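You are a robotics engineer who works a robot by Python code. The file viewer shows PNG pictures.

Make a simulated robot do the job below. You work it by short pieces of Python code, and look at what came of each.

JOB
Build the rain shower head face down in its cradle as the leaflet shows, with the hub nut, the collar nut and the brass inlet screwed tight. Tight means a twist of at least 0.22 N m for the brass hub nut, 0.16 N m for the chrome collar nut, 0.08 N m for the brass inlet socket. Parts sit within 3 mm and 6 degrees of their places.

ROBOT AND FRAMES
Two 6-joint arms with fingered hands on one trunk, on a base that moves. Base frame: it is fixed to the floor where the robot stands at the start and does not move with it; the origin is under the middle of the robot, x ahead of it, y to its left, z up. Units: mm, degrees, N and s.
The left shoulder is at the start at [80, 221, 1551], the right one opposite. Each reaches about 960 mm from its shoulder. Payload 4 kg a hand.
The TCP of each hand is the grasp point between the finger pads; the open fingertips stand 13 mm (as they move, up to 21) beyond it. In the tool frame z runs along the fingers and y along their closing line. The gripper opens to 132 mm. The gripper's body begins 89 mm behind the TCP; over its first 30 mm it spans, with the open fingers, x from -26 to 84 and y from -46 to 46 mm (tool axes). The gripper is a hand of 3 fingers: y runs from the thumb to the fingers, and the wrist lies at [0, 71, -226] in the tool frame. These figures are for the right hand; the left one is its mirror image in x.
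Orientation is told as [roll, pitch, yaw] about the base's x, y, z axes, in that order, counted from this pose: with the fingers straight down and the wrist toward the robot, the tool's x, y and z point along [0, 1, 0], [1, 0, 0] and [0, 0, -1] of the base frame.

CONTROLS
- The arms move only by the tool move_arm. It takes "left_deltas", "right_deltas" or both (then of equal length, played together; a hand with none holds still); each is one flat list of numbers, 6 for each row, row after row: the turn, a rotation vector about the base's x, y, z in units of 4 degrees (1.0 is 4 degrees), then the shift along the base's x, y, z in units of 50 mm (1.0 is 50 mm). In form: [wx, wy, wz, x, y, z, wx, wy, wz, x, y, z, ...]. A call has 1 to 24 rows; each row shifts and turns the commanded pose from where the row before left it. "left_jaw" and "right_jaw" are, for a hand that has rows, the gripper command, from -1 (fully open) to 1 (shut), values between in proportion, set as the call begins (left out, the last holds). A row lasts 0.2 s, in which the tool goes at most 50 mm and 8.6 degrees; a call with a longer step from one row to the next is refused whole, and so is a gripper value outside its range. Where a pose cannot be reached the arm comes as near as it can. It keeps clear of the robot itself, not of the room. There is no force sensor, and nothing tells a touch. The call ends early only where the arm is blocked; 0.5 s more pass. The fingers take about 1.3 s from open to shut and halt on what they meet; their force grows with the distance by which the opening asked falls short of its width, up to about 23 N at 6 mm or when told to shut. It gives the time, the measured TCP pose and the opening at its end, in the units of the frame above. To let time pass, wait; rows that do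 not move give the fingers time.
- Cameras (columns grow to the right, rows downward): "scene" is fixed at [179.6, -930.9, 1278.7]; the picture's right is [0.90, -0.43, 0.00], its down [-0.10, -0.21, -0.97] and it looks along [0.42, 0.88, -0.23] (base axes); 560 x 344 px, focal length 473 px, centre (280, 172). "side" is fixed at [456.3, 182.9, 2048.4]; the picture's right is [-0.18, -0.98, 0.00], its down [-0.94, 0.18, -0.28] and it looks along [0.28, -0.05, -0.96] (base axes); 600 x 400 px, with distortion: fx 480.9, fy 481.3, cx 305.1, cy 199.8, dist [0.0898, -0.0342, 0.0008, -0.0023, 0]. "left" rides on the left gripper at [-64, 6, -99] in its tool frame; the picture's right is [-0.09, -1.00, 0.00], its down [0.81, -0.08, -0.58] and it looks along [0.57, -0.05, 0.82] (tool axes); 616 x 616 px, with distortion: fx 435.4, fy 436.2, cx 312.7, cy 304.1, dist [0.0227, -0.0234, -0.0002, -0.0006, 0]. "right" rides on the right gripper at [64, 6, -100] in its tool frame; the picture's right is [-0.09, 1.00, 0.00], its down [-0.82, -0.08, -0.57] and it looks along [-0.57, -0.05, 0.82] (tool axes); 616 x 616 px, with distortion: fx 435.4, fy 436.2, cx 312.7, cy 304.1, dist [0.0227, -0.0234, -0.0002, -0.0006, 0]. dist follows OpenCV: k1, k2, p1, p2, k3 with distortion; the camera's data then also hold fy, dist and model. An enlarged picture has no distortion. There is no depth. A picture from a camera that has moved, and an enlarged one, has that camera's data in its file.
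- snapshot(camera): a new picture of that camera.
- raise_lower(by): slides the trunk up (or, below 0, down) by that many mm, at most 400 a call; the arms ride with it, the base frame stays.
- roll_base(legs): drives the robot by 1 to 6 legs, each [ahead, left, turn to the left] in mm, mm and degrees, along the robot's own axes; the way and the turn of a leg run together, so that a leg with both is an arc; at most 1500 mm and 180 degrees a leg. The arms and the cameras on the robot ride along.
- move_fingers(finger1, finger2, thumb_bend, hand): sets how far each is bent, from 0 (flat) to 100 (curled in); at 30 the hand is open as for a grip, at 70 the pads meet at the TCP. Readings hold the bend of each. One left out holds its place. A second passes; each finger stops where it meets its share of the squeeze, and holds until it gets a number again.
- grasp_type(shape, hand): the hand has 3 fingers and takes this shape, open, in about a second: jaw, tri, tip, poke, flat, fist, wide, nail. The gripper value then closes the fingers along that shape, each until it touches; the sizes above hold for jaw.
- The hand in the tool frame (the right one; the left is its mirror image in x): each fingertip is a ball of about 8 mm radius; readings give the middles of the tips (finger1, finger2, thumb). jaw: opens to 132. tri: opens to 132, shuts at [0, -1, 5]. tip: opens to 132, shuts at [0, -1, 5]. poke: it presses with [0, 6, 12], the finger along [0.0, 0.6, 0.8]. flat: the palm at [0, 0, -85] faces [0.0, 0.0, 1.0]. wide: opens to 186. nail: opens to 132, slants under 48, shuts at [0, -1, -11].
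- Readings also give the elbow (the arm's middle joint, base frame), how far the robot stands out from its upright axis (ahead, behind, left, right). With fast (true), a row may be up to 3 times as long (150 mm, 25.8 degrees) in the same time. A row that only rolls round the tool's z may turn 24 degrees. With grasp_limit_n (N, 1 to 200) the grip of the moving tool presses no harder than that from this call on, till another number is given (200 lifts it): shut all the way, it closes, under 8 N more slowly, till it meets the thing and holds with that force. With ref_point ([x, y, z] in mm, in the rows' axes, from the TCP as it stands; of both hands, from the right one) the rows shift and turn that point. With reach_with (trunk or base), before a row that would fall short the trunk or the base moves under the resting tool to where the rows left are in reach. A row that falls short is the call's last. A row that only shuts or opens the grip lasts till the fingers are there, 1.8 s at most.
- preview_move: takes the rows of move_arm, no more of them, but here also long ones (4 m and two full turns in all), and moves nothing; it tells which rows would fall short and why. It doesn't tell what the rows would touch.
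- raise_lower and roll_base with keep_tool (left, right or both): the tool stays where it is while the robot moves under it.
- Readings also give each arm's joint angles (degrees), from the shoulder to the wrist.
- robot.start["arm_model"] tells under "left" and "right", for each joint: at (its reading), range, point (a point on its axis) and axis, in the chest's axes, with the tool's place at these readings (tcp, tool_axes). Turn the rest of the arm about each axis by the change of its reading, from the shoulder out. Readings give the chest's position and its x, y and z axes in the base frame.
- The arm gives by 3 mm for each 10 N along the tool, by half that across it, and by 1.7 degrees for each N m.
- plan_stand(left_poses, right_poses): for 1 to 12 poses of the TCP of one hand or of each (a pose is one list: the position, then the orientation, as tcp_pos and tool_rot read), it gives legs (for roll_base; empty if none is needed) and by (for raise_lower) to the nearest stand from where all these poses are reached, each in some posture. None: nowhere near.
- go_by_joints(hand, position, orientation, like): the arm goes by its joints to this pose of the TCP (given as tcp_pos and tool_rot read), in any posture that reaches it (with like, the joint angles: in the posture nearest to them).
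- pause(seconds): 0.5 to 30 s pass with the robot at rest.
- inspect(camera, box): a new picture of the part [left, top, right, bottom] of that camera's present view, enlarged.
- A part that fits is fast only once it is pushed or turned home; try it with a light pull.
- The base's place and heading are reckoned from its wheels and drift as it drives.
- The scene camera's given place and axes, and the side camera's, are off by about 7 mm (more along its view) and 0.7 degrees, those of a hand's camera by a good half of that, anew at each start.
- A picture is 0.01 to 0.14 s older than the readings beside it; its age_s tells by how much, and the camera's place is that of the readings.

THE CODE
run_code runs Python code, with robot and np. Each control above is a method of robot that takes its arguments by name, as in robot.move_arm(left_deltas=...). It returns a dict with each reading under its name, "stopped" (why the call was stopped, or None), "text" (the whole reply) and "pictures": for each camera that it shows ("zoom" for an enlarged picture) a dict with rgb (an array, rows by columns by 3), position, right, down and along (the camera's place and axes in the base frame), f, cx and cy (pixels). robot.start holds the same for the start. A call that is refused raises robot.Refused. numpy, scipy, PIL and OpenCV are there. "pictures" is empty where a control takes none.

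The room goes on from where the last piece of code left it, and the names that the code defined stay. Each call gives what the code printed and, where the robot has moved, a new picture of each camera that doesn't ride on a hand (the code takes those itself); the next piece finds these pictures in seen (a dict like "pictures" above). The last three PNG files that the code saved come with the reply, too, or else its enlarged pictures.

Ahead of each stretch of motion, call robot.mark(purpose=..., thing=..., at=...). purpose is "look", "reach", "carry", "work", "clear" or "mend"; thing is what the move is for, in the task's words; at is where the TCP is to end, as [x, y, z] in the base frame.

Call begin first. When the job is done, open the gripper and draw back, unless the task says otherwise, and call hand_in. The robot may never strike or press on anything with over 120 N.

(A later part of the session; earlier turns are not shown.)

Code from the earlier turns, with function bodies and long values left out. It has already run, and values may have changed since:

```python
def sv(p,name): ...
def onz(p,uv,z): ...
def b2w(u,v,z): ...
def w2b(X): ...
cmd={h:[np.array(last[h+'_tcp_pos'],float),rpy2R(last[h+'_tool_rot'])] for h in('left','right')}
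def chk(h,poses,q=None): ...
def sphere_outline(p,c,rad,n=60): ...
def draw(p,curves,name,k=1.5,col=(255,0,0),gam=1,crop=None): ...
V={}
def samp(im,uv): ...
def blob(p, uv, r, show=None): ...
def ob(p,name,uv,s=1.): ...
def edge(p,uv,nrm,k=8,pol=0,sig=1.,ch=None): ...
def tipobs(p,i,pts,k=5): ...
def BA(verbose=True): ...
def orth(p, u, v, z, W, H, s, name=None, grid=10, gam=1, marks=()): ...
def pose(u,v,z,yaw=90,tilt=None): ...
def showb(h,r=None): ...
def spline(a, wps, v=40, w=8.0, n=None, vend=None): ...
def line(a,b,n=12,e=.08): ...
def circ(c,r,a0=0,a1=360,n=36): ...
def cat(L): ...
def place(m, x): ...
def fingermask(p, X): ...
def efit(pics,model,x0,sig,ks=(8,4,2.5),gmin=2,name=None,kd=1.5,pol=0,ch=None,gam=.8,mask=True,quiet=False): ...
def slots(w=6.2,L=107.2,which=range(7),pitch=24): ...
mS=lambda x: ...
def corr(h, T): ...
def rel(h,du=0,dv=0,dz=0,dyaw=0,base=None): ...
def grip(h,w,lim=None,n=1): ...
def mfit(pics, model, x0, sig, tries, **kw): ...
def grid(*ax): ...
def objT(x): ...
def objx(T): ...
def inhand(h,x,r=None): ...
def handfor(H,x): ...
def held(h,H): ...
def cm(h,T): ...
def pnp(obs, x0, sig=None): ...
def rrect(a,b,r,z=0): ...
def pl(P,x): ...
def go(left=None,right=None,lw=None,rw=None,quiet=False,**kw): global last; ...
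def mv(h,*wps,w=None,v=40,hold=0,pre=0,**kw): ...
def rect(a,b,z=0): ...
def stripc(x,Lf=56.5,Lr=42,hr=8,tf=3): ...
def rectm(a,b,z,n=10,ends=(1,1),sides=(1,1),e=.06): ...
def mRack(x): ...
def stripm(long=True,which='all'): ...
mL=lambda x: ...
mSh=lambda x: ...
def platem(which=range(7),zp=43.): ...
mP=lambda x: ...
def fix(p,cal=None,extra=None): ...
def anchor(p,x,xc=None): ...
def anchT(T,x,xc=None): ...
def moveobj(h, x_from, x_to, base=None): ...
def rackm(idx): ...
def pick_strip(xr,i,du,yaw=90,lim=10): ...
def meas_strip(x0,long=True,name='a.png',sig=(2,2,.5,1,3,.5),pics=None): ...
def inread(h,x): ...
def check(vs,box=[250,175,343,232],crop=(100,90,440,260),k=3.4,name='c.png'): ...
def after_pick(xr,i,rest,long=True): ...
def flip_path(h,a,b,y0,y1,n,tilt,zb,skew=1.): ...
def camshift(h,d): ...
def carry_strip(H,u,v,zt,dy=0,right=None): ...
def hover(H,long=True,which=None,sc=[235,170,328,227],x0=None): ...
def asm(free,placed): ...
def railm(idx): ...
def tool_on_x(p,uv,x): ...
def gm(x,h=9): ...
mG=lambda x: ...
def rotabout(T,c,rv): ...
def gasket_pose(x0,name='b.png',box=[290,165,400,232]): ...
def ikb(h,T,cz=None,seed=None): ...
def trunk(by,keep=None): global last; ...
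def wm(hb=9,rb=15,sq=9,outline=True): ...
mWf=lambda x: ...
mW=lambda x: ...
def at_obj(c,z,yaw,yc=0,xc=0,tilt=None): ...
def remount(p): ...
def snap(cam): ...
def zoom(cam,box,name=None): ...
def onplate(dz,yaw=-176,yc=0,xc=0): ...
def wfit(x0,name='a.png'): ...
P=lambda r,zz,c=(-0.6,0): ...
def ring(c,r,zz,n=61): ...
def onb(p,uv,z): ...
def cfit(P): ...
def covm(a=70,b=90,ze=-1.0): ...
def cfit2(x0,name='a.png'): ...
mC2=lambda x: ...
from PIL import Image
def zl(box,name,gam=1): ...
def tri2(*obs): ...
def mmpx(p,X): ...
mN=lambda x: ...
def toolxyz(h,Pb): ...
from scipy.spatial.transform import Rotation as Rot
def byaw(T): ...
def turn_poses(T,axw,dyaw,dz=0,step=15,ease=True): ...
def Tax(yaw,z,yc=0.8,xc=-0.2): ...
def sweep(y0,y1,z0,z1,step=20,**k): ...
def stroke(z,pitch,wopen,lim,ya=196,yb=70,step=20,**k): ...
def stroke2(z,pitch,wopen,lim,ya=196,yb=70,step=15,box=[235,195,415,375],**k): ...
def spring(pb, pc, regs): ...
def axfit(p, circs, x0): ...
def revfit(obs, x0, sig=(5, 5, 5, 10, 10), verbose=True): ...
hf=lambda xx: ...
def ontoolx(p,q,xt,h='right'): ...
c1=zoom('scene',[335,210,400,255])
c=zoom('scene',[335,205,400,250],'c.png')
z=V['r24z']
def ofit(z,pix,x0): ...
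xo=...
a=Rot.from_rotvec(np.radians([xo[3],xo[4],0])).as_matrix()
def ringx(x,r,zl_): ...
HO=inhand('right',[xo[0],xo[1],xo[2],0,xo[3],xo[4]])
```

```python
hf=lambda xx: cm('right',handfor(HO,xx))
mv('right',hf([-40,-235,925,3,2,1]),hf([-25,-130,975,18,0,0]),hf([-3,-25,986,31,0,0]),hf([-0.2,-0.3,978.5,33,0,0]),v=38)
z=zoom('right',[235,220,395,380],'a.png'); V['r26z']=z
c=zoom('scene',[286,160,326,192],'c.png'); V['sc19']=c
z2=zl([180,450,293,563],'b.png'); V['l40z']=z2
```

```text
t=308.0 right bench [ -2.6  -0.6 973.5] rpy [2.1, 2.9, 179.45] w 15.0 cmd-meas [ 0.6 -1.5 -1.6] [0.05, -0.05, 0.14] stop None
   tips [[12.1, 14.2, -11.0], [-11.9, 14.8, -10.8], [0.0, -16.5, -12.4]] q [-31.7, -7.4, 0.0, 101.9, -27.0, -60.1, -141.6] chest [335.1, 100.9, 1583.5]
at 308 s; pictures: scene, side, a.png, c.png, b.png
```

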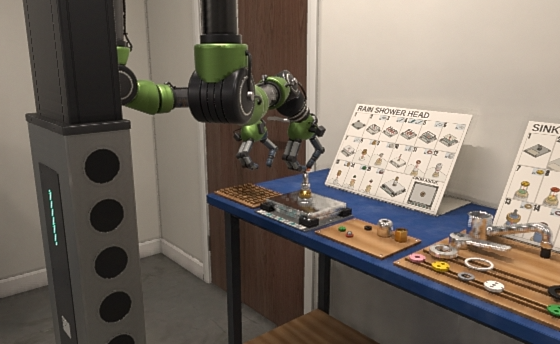

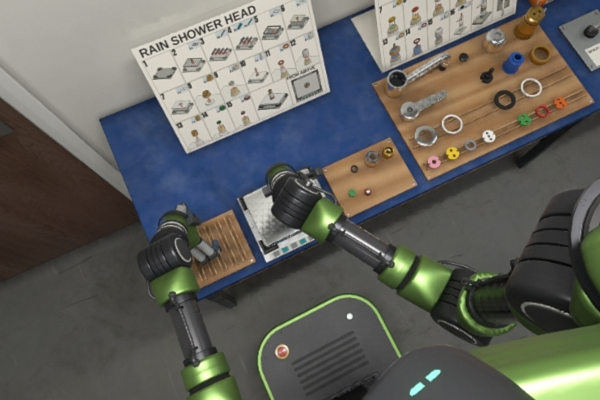

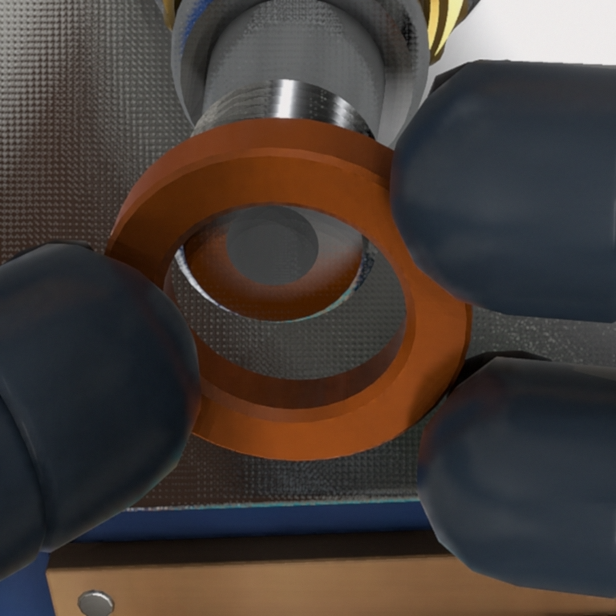

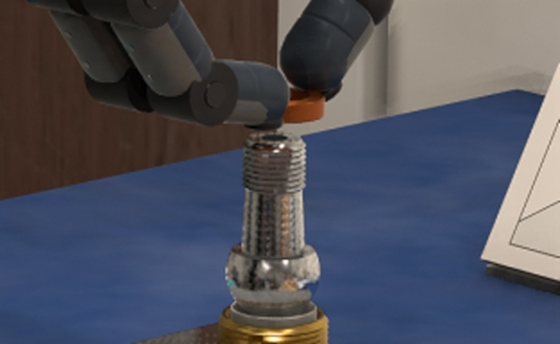

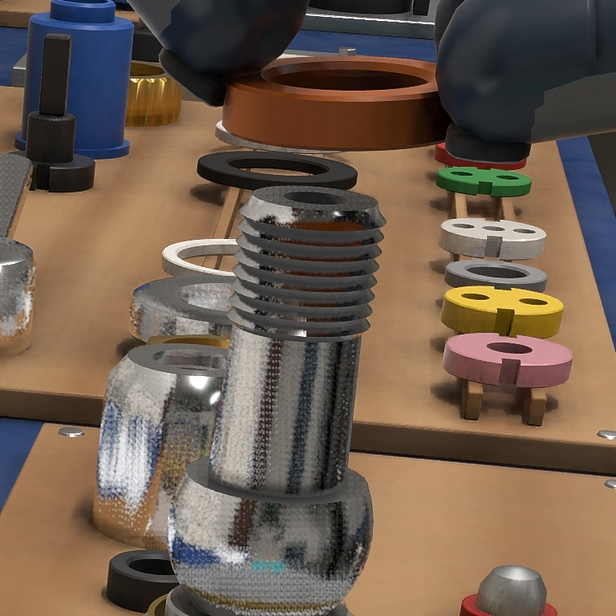

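```python
def anch(p,Pb,pix):
    pf=dict(fix(p)); o=np.array(pf['position'],float); d=np.array(onz(pf,pix,o[2]-100))-o; d/=np.linalg.norm(d)
    X=np.array(b2w(*Pb)); sh=(X-o)-((X-o)@d)*d; pf['position']=o+sh; pf['_fixed']=True; return pf
R6=lambda L:[(615-a,615-b) for a,b in L]
S0=(0,0,968.9)
pl_=anch(V['l40z'],S0,R6([(314,197)])[0]); ps_=anch(V['sc19'],S0,(275,138)); pr_=anch(V['r26z'],S0,(273,245))
obs=[(pr_,'c',13,-0.3,[(280,148),(472,315),(300,460),(192,435),(125,225)]),(pr_,'c',9.2,0,[(163,290),(275,201),(418,310),(300,423)]),(pr_,'c',8.5,-4.4,[(200,338),(300,380),(390,340)]),(pr_,'c',13,-4.4,[(275,118),(160,161),(385,145)]),
     (pl_,'y',13,-2,R6([(223,110)])),(ps_,'y',13,-2,[(326,107)]),(pl_,'c',13,-4.4,R6([(340,149),(260,142),(420,147)])),(pl_,'c',9.2,0,R6([(262,73),(437,77)]))]
xo=revfit(obs,[0,0,980,0,0],sig=(5,5,3,15,15))
draw(pl_,[ringx(xo,13,-0.3),ringx(xo,9.2,0),ringx(xo,13,-4.4),ring((0,0),6.85,968.9),ring((0,0),10.7,938.7)],'b.png',k=1.3,col=(0,255,0))
draw(ps_,[ringx(xo,13,-0.3),ringx(xo,13,-4.4),ring((0,0),6.85,968.9),ring((0,0),10.7,938.7)],'c.png',k=1.5,col=(0,255,0))
```

```text
rev [ -1.8  -0.8 980.4  -2.1   2.9] res [ 0.3 -0.1  0.1  0.3 -0.2 -0.6  0.2  0.   0.1  0.3  0.3 -0.   0.2  0.1  0.2 -0.   0.5 -0.3  0.4  0.3  0.2  0.4]
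at 308 s; pictures: b.png, c.png
```

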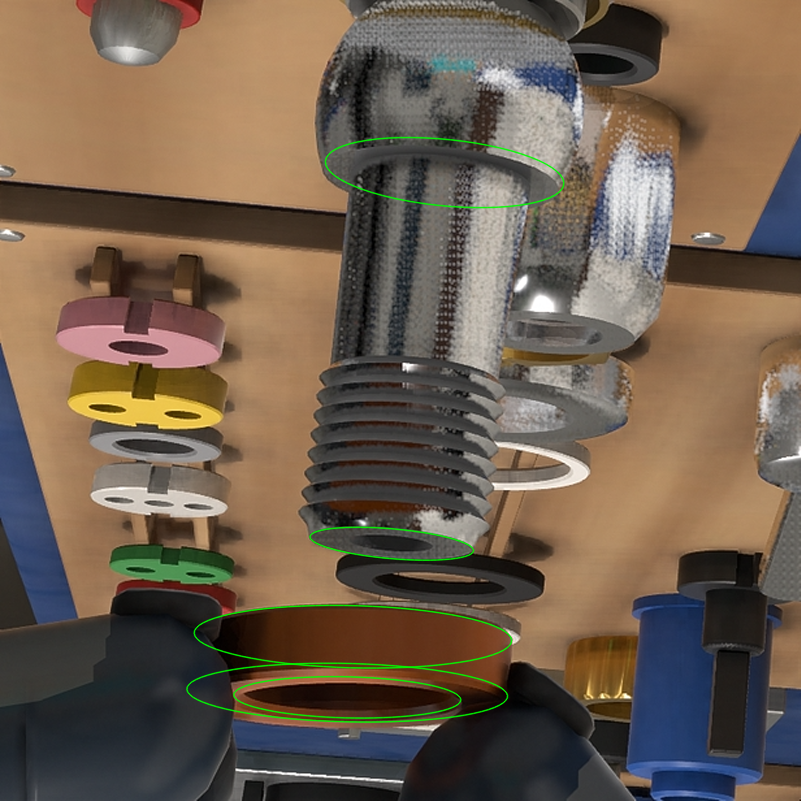

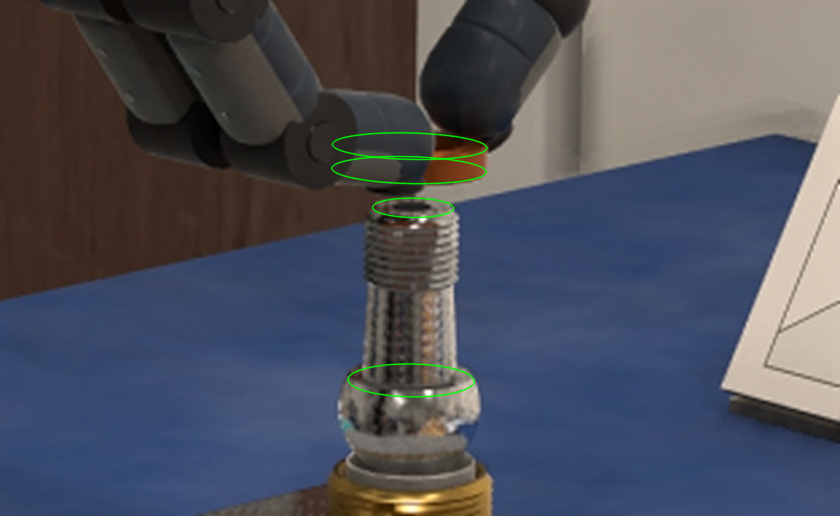

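```python
xo6=np.array([xo[0],xo[1],xo[2],0,xo[3],xo[4]])
T=moveobj('right',xo6,[0,0,974.4,0,-0.6,-0.2])
mv('right',T,v=3)
z=zoom('right',[235,220,395,380],'a.png'); V['r27z']=z
c=zoom('scene',[286,160,326,192],'c.png'); V['sc20']=c
z2=zl([180,450,293,563],'b.png'); V['l41z']=z2
```

```text
t=309.2 right bench [ -0.5   1.5 966.4] rpy [0.4, 6.1, 179.45] w 14.1 cmd-meas [ 0.7 -2.6 -0.5] [-0.16, 0.05, 0.02] stop None
   tips [[12.2, 14.9, -11.1], [-12.1, 14.8, -10.7], [0.2, -15.0, -12.6]] q [-31.7, -8.8, 0.0, 101.3, -28.8, -55.2, -138.6] chest [335.1, 100.6, 1583.5]
at 309 s; pictures: scene, side, a.png, c.png, b.png
```

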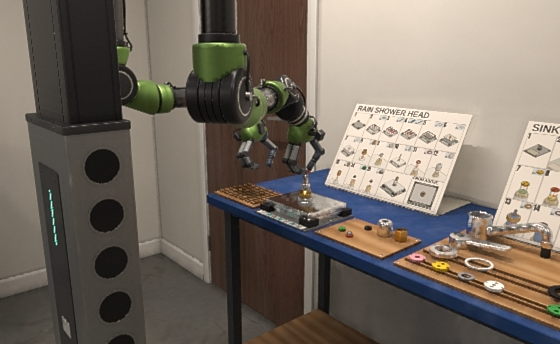

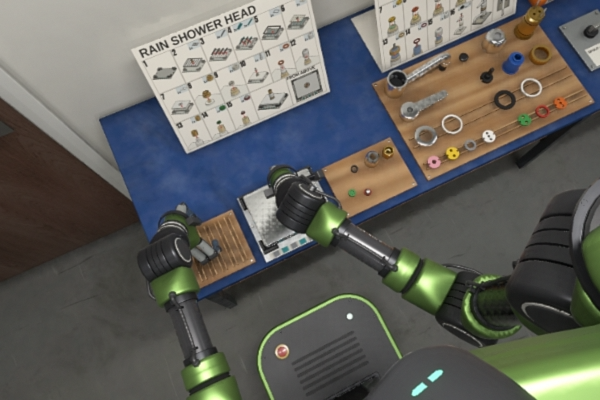

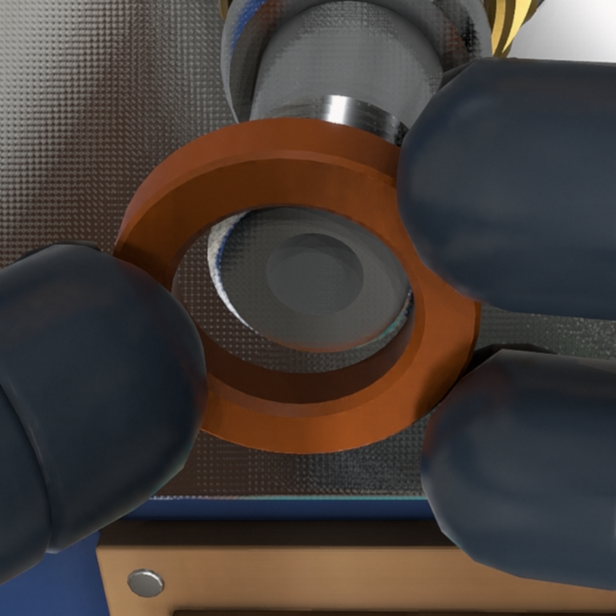

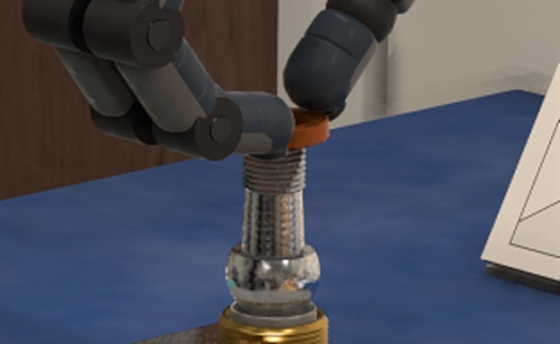

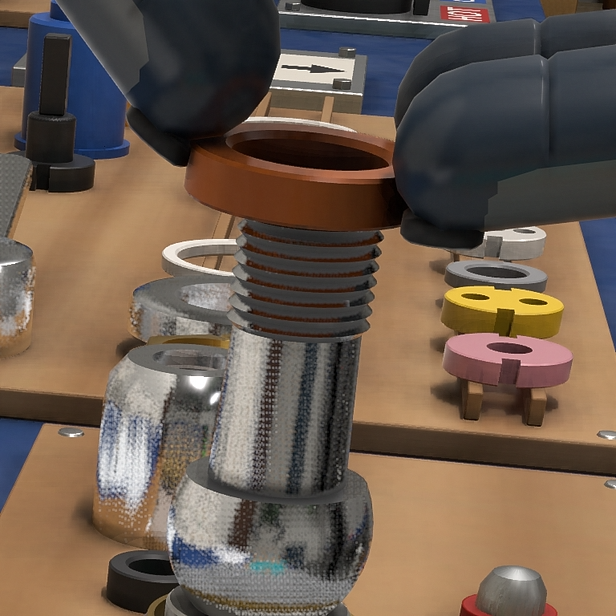

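```python
mv('right',rel('right',-1.2,-0.4,0),rel('right',-1.2,-0.4,-4.2),v=1.5)
z=zoom('right',[235,220,395,380],'a.png'); V['r28z']=z
c=zoom('scene',[286,160,326,192],'c.png')
z2=zl([180,450,293,563],'b.png')
```

```text
t=310.8 right bench [  0.3   0.3 962.3] rpy [0.4, 6.1, 179.45] w 14.1 cmd-meas [-1.3 -1.9 -0.6] [-0.16, 0.05, 0.02] stop None
   tips [[12.2, 14.9, -11.1], [-12.1, 14.8, -10.7], [0.2, -15.0, -12.6]] q [-31.8, -9.0, 0.0, 100.9, -29.1, -54.5, -138.1] chest [335.0, 100.6, 1583.5]
at 311 s; pictures: scene, side, a.png, c.png, b.png
```

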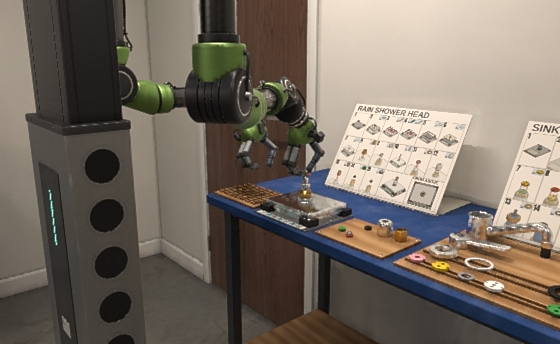

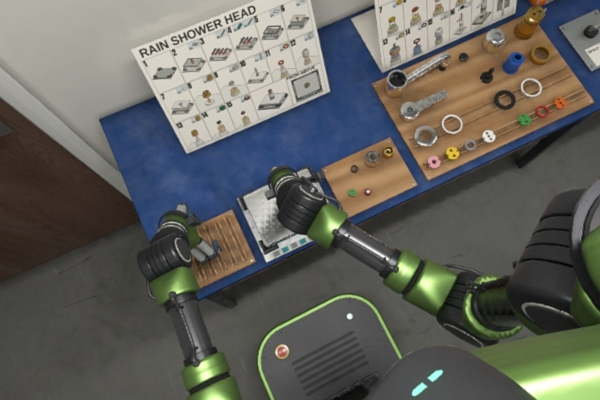

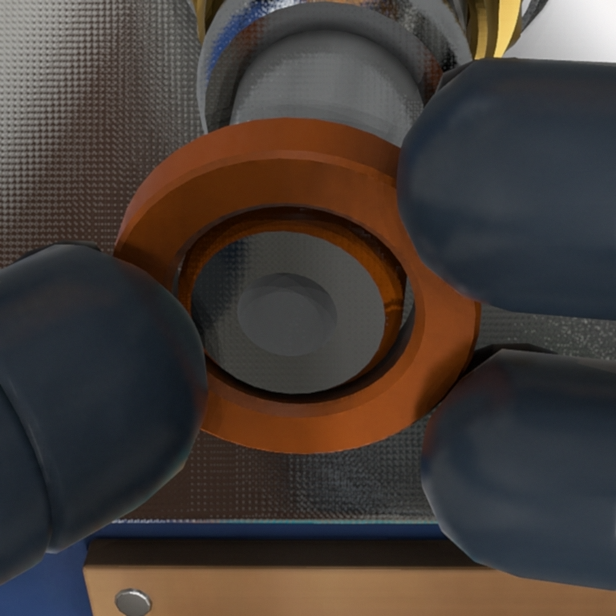

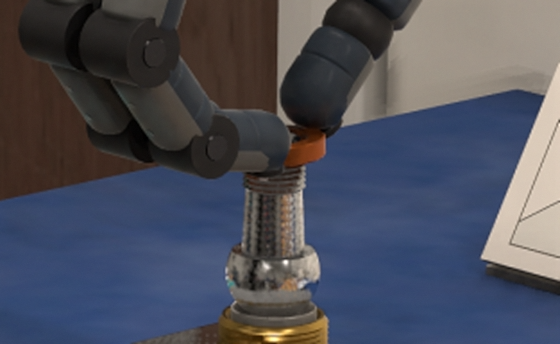

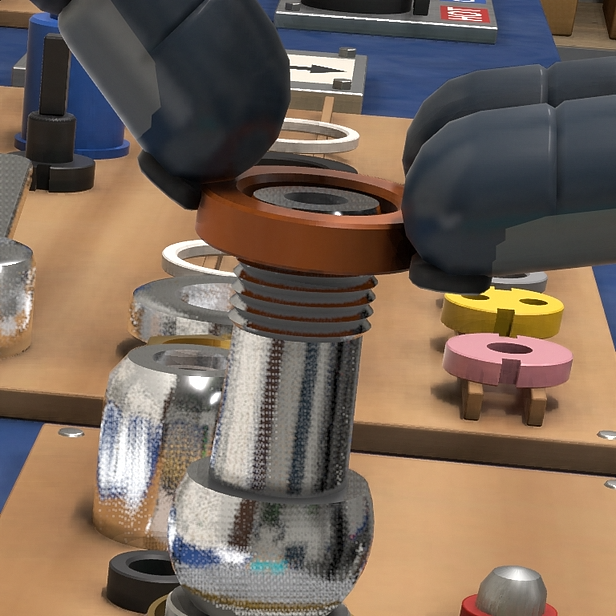

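```python
robot.mark(purpose='clear',thing='orange O-ring',at=list(map(float,b2w(0,0,985))))
T=cmd['right']; go(right=[T,T],rw=42)
c=zoom('scene',[286,160,326,192],'c.png')
z2=zl([180,430,303,553],'b.png')
```

```text
t=312.1 right bench [  0.4   0.2 962.3] rpy [0.4, 6.1, 179.45] w 41.5 cmd-meas [-1.4 -1.7 -0.6] [-0.16, 0.05, 0.02] stop None
   tips [[12.4, 29.4, -9.5], [-12.4, 29.5, -11.1], [0.1, -30.0, -12.1]] q [-31.7, -9.0, 0.0, 100.8, -29.1, -54.5, -138.1] chest [335.0, 100.6, 1583.5]
at 312 s; pictures: scene, side, c.png, b.png
```

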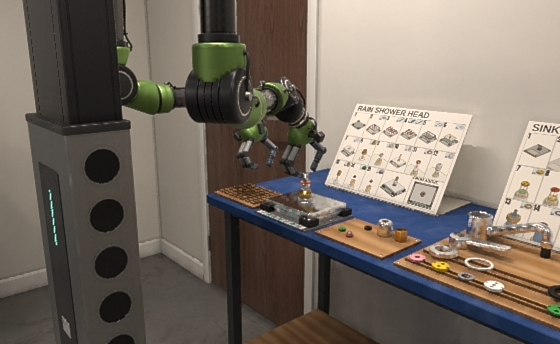

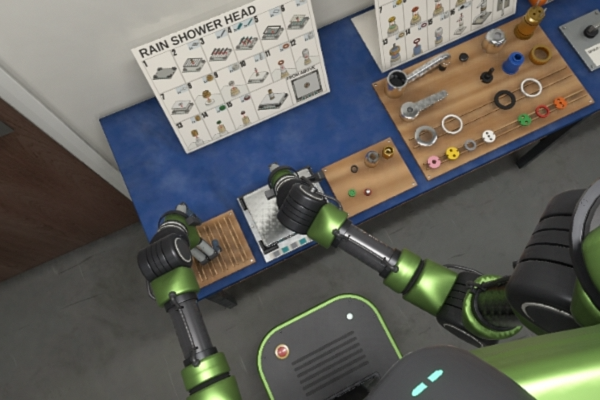

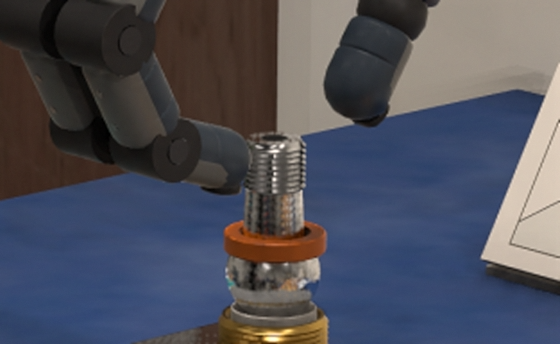

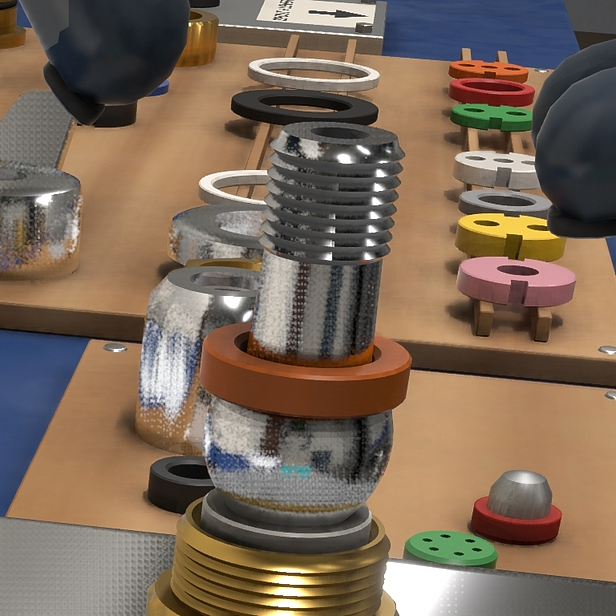

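```python
last=robot.grasp_type(shape='jaw',hand='right')
robot.mark(purpose='reach',thing='chrome collar nut',at=list(map(float,b2w(24.3,-253.3,882))))
mv('right',cm('right',pose(0,-3,988,179,tilt=[0,-3,0])),cm('right',pose(6,-60,995,174)),cm('right',pose(22,-220,950,157)),cm('right',pose(24.3,-253.3,914,154)),w=54,v=42)
p=snap('right'); V['r29']=p; sv(p,'a.png')
z=zoom('right',[225,140,405,320],'b.png'); V['r29z']=z
c=zoom('scene',[360,200,410,245],'c.png'); V['sc21']=c
```

```text
t=315.6 right bench [  23.4 -254.8  916. ] rpy [0.0, 0.1, 154.15] w 53.9 cmd-meas [ 0.9  0.1 -2.2] [0.04, 0.09, -0.15] stop None
   tips [[12.0, 34.9, 5.2], [-12.1, 34.2, 4.8], [-0.1, -35.8, 4.7]] q [9.8, -6.7, 0.0, 92.1, -14.3, -47.4, -157.2] chest [335.9, 101.5, 1581.9]
at 316 s; pictures: scene, side, a.png, b.png, c.png
```

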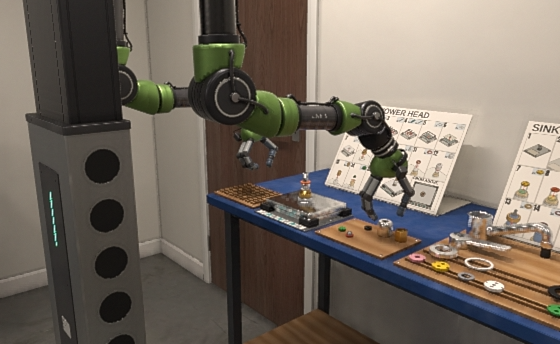

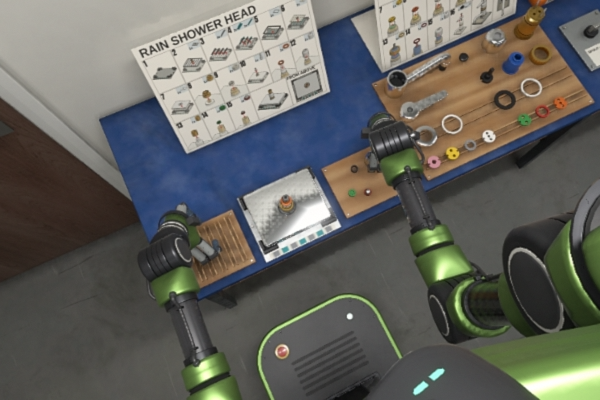

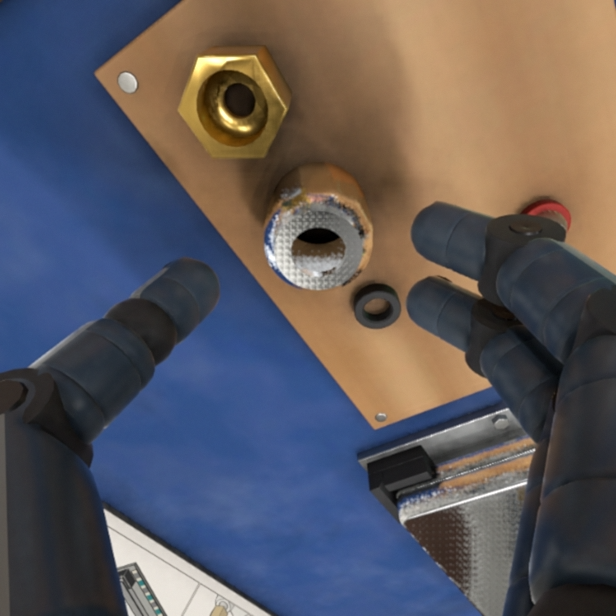

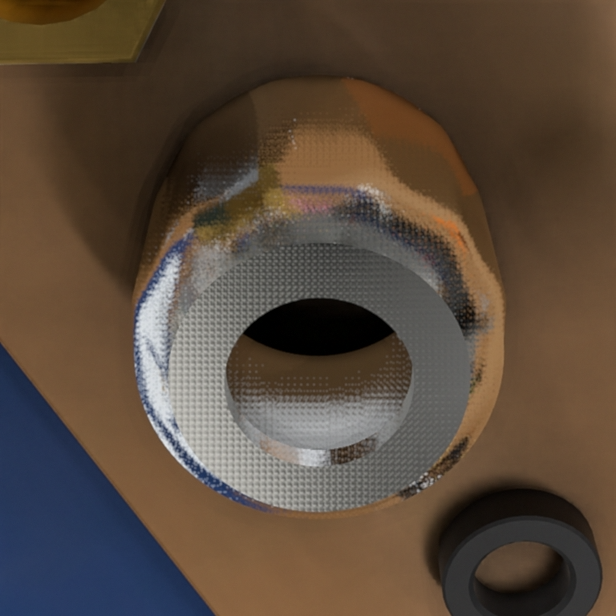

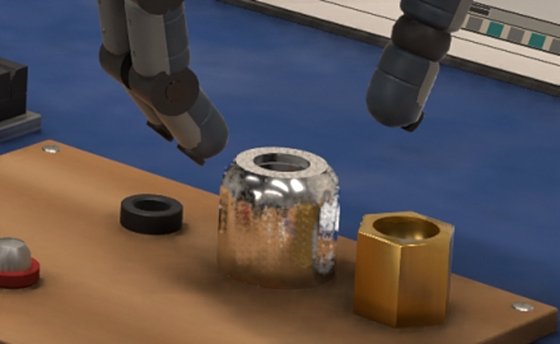

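```python
z=V['r29z']
for zz in (893,894,895,896):
    print(zz,cfit([onb(z,q,zz) for q in [(168,377),(471,377),(319,242),(319,512)]]),cfit([onb(z,q,zz) for q in [(226,382),(412,382),(319,298),(319,466)]]))
for zz in (859,860,861): print(zz,cfit([onb(z,q,zz) for q in [(345,78),(280,78),(205,112),(432,112),(165,170),(472,175)]]))
zi=zoom('right',[165,35,305,175],'a.png'); V['r29i']=zi
for zz in (885,886,887):
    P=[onb(p,q,zz) for q in [(197,57),(256,54),(291,106),(266,156),(210,157),(178,109)]]; print(zz,cfit(P),np.round([np.degrees(np.arctan2(q[1]-np.mean(P,0)[1],q[0]-np.mean(P,0)[0])) for q in P],0))
```

```text
893 [  24.  -253.4   14.4    0. ] [  24.  -253.4    8.9    0.1]
894 [  23.7 -253.9   14.3    0. ] [  23.7 -253.9    8.8    0.1]
895 [  23.4 -254.3   14.2    0. ] [  23.5 -254.3    8.8    0.1]
896 [  23.1 -254.8   14.     0. ] [  23.2 -254.8    8.7    0.1]
859 [  24.  -253.7   18.8    0.3]
860 [  23.8 -254.    18.7    0.3]
861 [  23.6 -254.4   18.6    0.3]
885 [  23.6 -301.3   15.7    0.5] [ -88. -150.  152.   92.   27.  -30.]
886 [  23.3 -301.4   15.6    0.5] [ -88. -150.  152.   92.   27.  -30.]
887 [  23.1 -301.5   15.5    0.5] [ -88. -150.  152.   92.   27.  -30.]
at 316 s; pictures: a.png
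```

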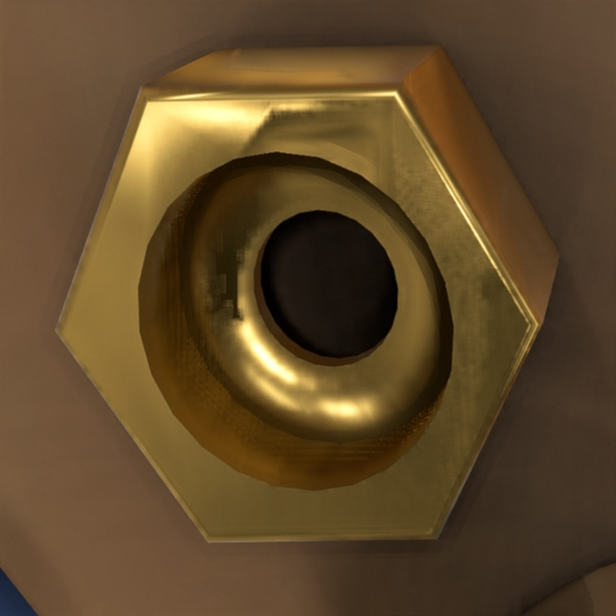

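```python
mv('right',corr('right',at_obj((23.7,-254.0),898,154,yc=0.8)),corr('right',at_obj((23.7,-254.0),882.0,154,yc=0.8)),v=14)
grip('right',0,14,n=2)
z=zoom('right',[225,195,425,395]); V['r30z']=z
robot.mark(purpose='carry',thing='chrome collar nut',at=list(map(float,b2w(0,0,942))))
mv('right',rel('right',0,0,8),rel('right',0,0,30),v=12)
z2=zoom('right',[225,195,425,395]); V['r31z']=z2
Image.fromarray(np.hstack([z['rgb'],z2['rgb']])).save('a.png')
c=zoom('scene',[360,190,410,235],'c.png')
```

```text
t=316.8 right bench [  24.5 -252.4  880.8] rpy [-0.2, 0.0, 153.95] w 54.2 cmd-meas [ 0.9 -1.9 -1. ] [-0.14, 0.18, -0.1] stop None
   tips [[12.0, 34.9, 5.2], [-12.1, 34.2, 4.8], [-0.1, -35.8, 4.7]] q [9.5, -5.2, 0.0, 84.9, -16.2, -42.1, -154.3] chest [336.1, 101.4, 1581.9]
t=318.6 right bench [  24.7 -252.2  880.5] rpy [-0.2, 0.0, 153.95] w 30.8 cmd-meas [ 0.6 -2.  -0.7] [-0.14, 0.18, -0.1] stop None
   tips [[12.1, 24.2, 5.4], [-12.0, 21.4, 4.9], [-0.2, -22.1, 2.7]] q [9.5, -5.2, 0.0, 84.8, -16.2, -42.0, -154.3] chest [336.2, 101.4, 1581.9]
t=319.9 right bench [  25.8 -251.6  910.4] rpy [-0.2, 0.0, 153.85] w 30.9 cmd-meas [-0.5 -2.7 -0.6] [-0.14, 0.18, 0.0] stop None
   tips [[12.1, 24.2, 5.4], [-12.0, 21.4, 4.9], [-0.2, -22.1, 2.7]] q [9.5, -6.4, 0.0, 91.0, -14.9, -46.9, -156.3] chest [336.2, 101.4, 1581.9]
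at 320 s; pictures: scene, side, a.png, c.png
```

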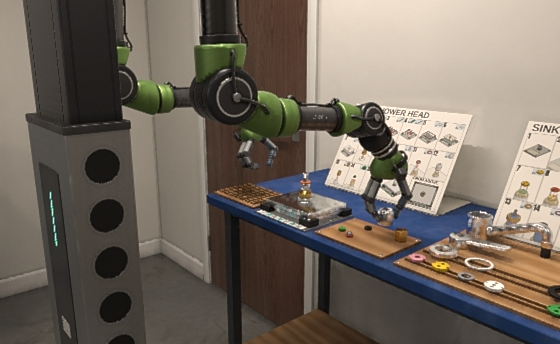

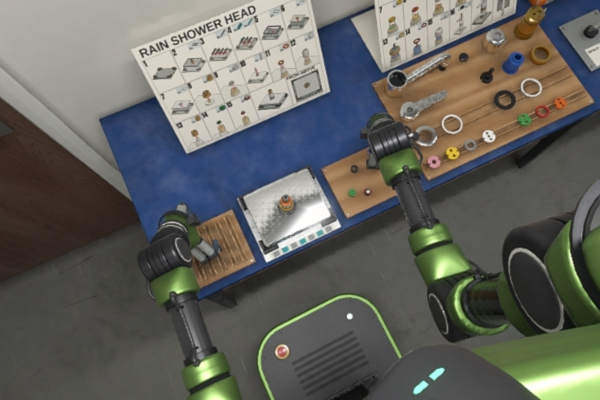

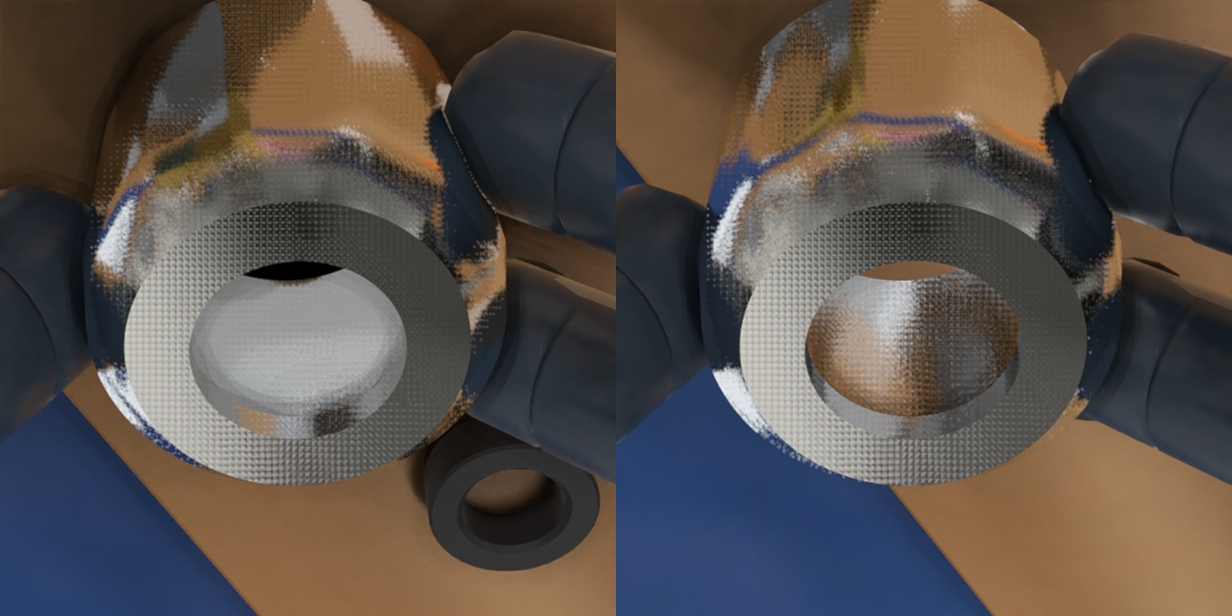

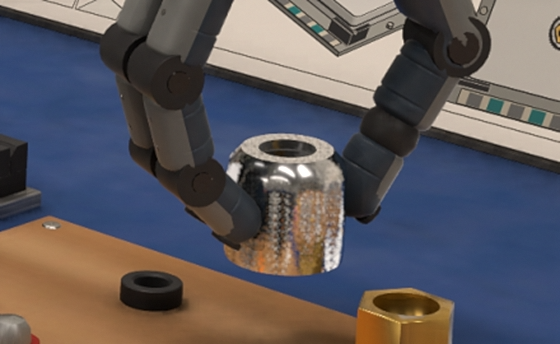

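```python
z=V['r31z']
for zz in (923,924,925,926):
    cc=cfit([onb(z,q,zz) for q in [(124,345),(471,345),(297,202),(297,485)]]); print(zz,cc,toolxyz('right',(cc[0],cc[1],zz)))
```

```text
923 [  24.3 -252.4   14.3    0.1] [  1.3   1.  -12.6]
924 [  23.9 -253.    14.2    0.1] [  2.1   1.1 -13.6]
925 [  23.6 -253.7   14.     0.1] [  2.8   1.1 -14.6]
926 [  23.2 -254.3   13.8    0.1] [  3.5   1.2 -15.6]
at 320 s; pictures: none, as the robot has not moved
```

```python
Tc=lambda u,v,z,yaw: at_obj((u,v),z,yaw,yc=1.0,xc=1.7)
mv('right',cm('right',Tc(20,-205,960,160)),cm('right',Tc(10,-90,1001,178)),cm('right',Tc(1,-12,1003,191)),cm('right',Tc(0,0,996,194)),cm('right',Tc(0,0,972,194))+[12],v=38)
z=zoom('right',[225,170,425,370],'a.png'); V['r32z']=z
c=zoom('scene',[286,160,326,192],'c.png'); V['sc22']=c
z2=zl([170,425,313,568],'b.png'); V['l42z']=z2
```

```text
t=322.5 right bench [  0.5   2.5 971.4] rpy [-0.1, 0.0, -165.85] w 31.2 cmd-meas [ 0.1 -2.1  0.4] [-0.1, -0.02, -0.15] stop None
   tips [[12.1, 24.2, 5.4], [-12.0, 21.4, 4.9], [-0.2, -22.1, 2.7]] q [-26.7, -7.0, 0.0, 102.0, -10.1, -56.1, -164.1] chest [335.9, 101.9, 1581.9]
at 323 s; pictures: scene, side, a.png, c.png, b.png
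```

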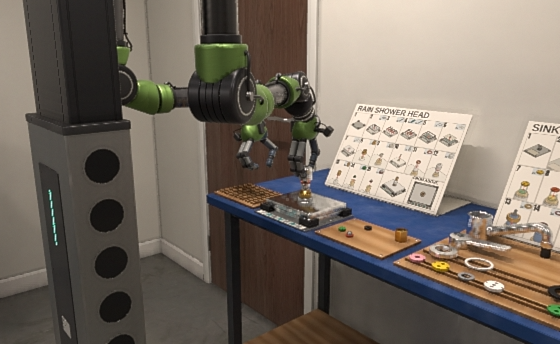

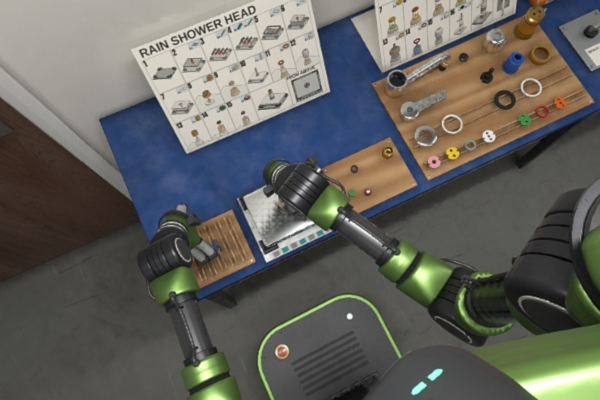

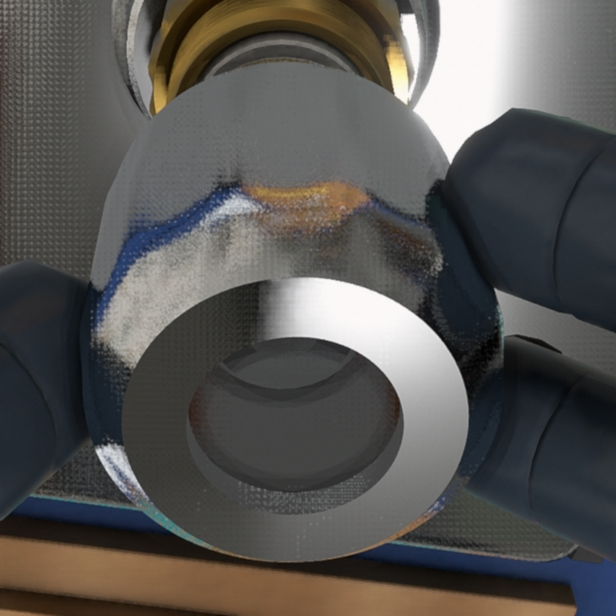

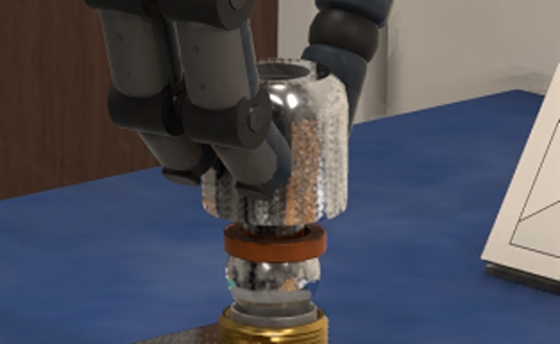

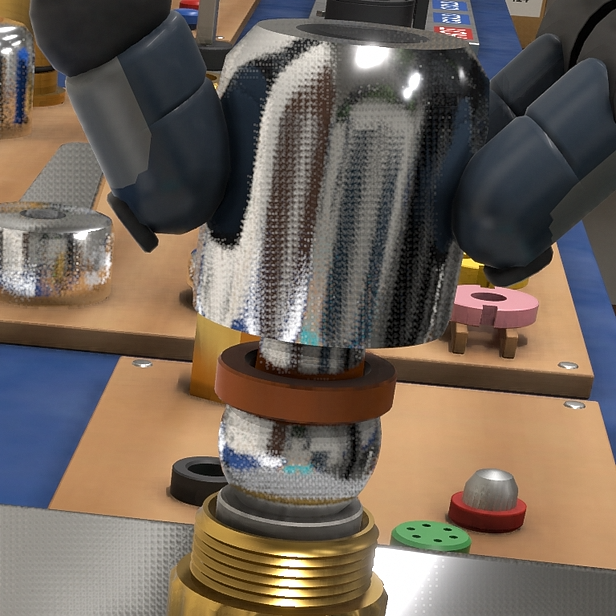

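```python
z=V['r32z']
for zz in (984,985,986):
    print('collar top',zz,cfit([onb(z,q,zz) for q in [(122,420),(468,420),(295,278),(295,561)]]))
print('stem far edge',onb(z,(288,389),968.9),'-> centre v',onb(z,(288,389),968.9)[1]-6.7)
print('stem arc',cfit([onb(z,q,968.9) for q in [(226,363),(288,389),(351,352)]]))
print('seat near',cfit([onb(z,q,923.3) for q in [(212,70),(285,32),(355,62)]]))
print('boss sides',onb(z,(119,30),899.5),onb(z,(433,25),899.5))
print('collar bottom near',onb(z,(290,62),949.5))
```

```text
collar top 984 [ 0.   0.9 14.3  0.1]
collar top 985 [ 0.1  0.2 14.1  0.1]
collar top 986 [ 0.3 -0.5 14.   0.1]
stem far edge [ -0.5   7.1 968.9] -> centre v 0.4216553485452632
stem arc [0.8 0.7 6.6 0. ]
seat near [ 0.8 -0.4 10.6  0. ]
boss sides [ 22.9   0.7 899.5] [-17.9  -6.6 899.5]
collar bottom near [  3.3 -17.1 949.5]
at 323 s; pictures: none, as the robot has not moved
```

```python
mv('right',rel('right',1.2,0.5,-3),rel('right',1.2,0.5,-11.5),v=3.5)
z=zoom('right',[225,170,425,370],'a.png'); V['r33z']=z
c=zoom('scene',[286,160,326,192],'c.png')
z2=zl([170,425,313,568],'b.png')
```

```text
t=323.9 right bench [  2.1   1.6 961.5] rpy [-0.2, 0.0, -165.85] w 31.2 cmd-meas [-0.3 -0.6 -1.2] [-0.19, -0.05, -0.15] stop None
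   tips [[12.1, 24.2, 5.4], [-12.0, 21.4, 4.9], [-0.2, -22.1, 2.7]] q [-26.7, -6.7, 0.0, 99.8, -10.3, -54.2, -163.6] chest [335.9, 101.9, 1581.9]
at 324 s; pictures: scene, side, a.png, c.png, b.png
```

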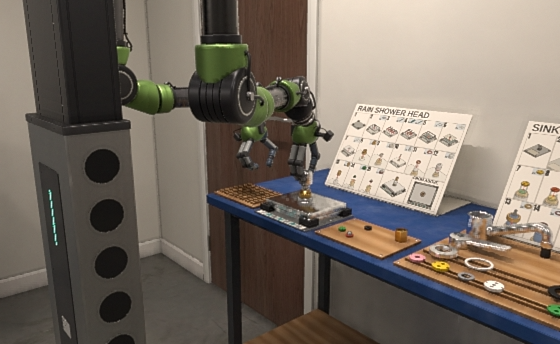

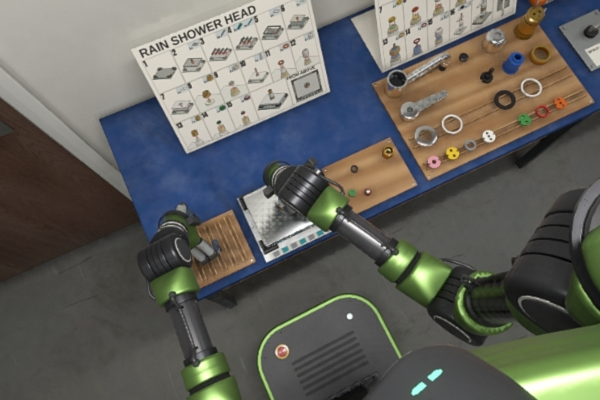

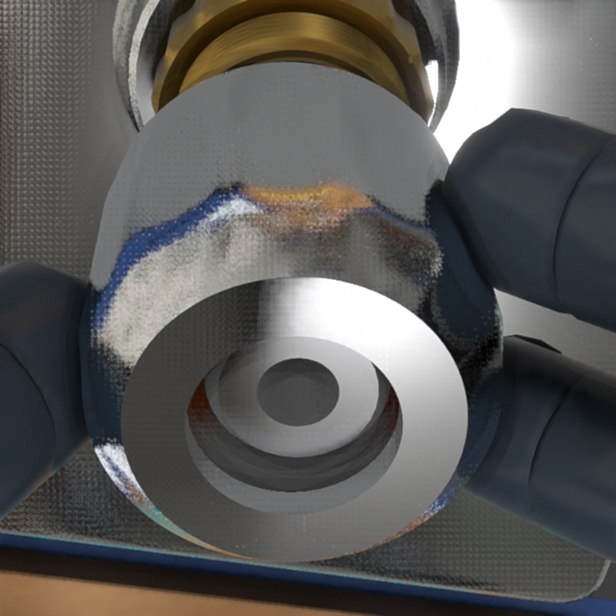

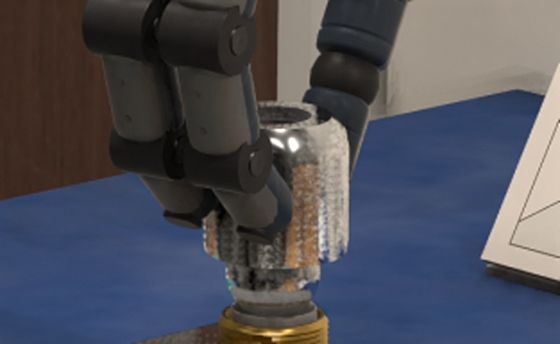

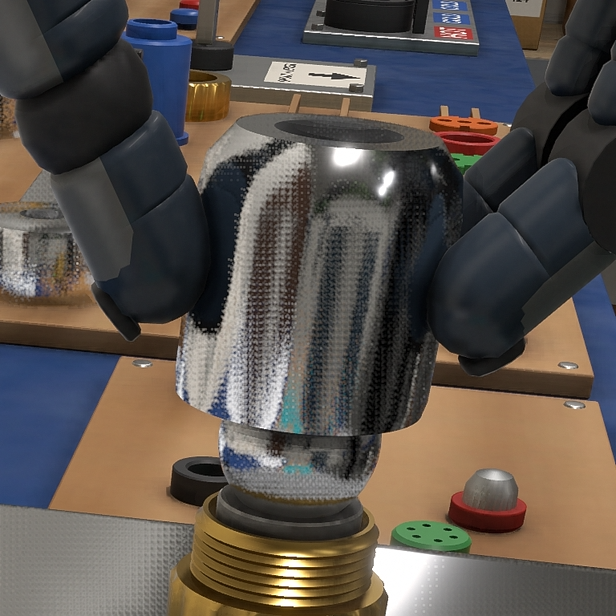

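```python
mv('right',rel('right',0,0.1,-6),rel('right',0,0.1,-18.5),v=4.5)
z=zoom('right',[225,170,425,370],'a.png')
c=zoom('scene',[286,168,326,200],'c.png')
z2=zl([180,385,323,528],'b.png')
```

```text
t=325.9 right bench [  1.9   3.6 944.6] rpy [-0.2, 0.0, -165.85] w 31.2 cmd-meas [-0.1 -2.5 -2.8] [-0.19, -0.05, -0.15] stop None
   tips [[12.1, 24.2, 5.4], [-12.0, 21.4, 4.9], [-0.2, -22.1, 2.7]] q [-26.6, -6.4, 0.0, 96.6, -10.6, -51.4, -163.1] chest [335.6, 101.9, 1581.9]
at 326 s; pictures: scene, side, a.png, c.png, b.png
```

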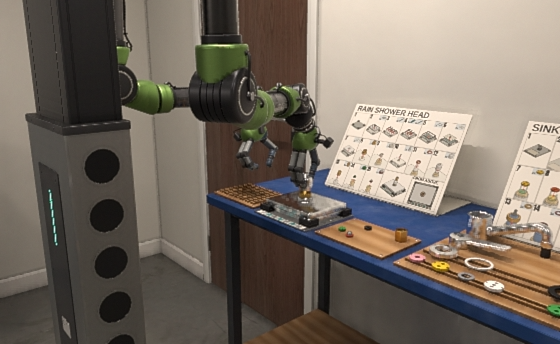

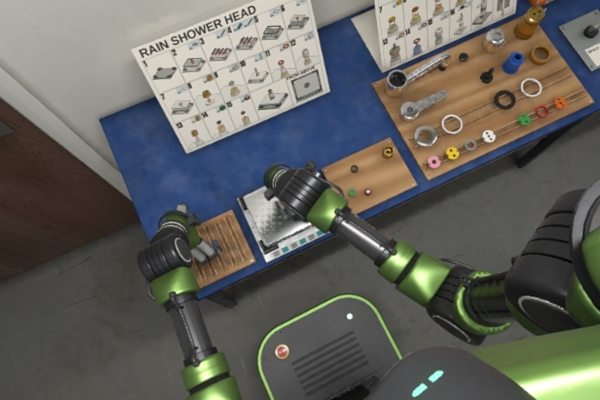

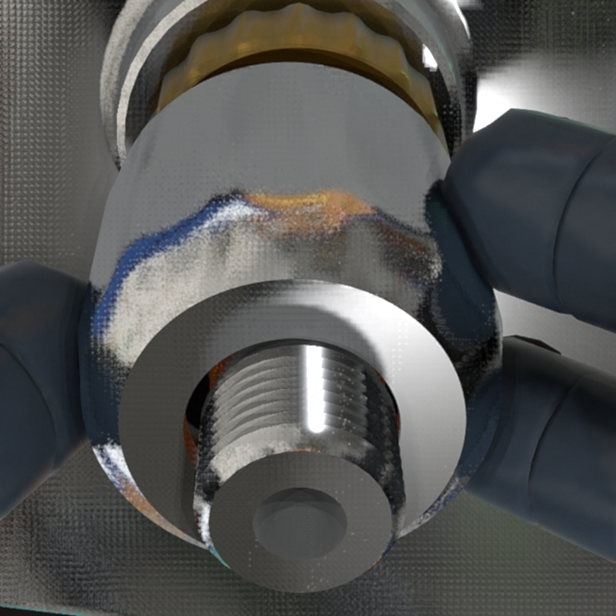

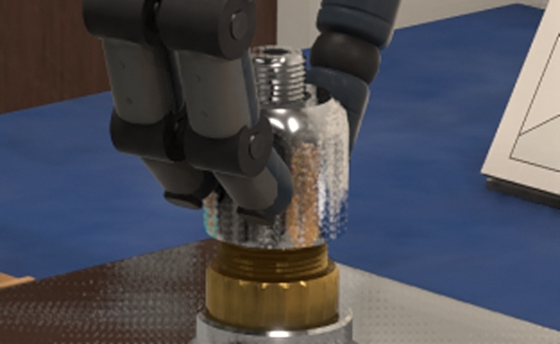

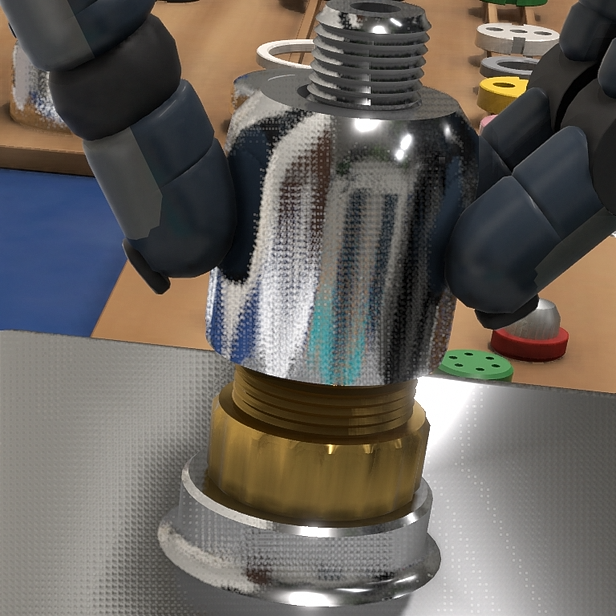

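```python
T=cmd['right']; AX=T[0]+T[1]@np.array([1.7,0.9,0]); print(w2b(AX))
ps=turn_poses(T,AX,-114,0.0,16)
print(chk('right',ps))
robot.mark(purpose='work',thing='chrome collar nut',at=list(map(float,b2w(0,0,942))))
c0=zoom('scene',[290,170,322,202])
go(right=ps)
z=zoom('right',[225,190,425,390],'a.png')
c=zoom('scene',[290,170,322,202]); Image.fromarray(np.hstack([c0['rgb'],c['rgb']])).save('c.png')
z2=zl([180,385,323,528],'b.png')
```

```text
[  1.3  -0.8 941.8]
([0.0, 0.0, 0.0, 0.0, 0.0, 0.0, 0.0, 0.0, 0.0], array([ -31.2,   11.8,    0. ,   75.2,  -31.3, -112.9,  -53.9]))
t=328.3 right bench [  2.6  -1.4 942.4] rpy [-0.5, 0.2, 80.25] w 30.3 cmd-meas [ 0.2 -0.6 -0.6] [0.28, 0.46, -0.25] stop None
   tips [[11.8, 23.1, 5.1], [-11.7, 21.0, 4.8], [0.4, -22.7, 3.2]] q [-31.6, 11.0, 0.0, 76.2, -31.6, -112.9, -53.7] chest [335.6, 103.0, 1583.9]
at 328 s; pictures: scene, side, a.png, c.png, b.png
```

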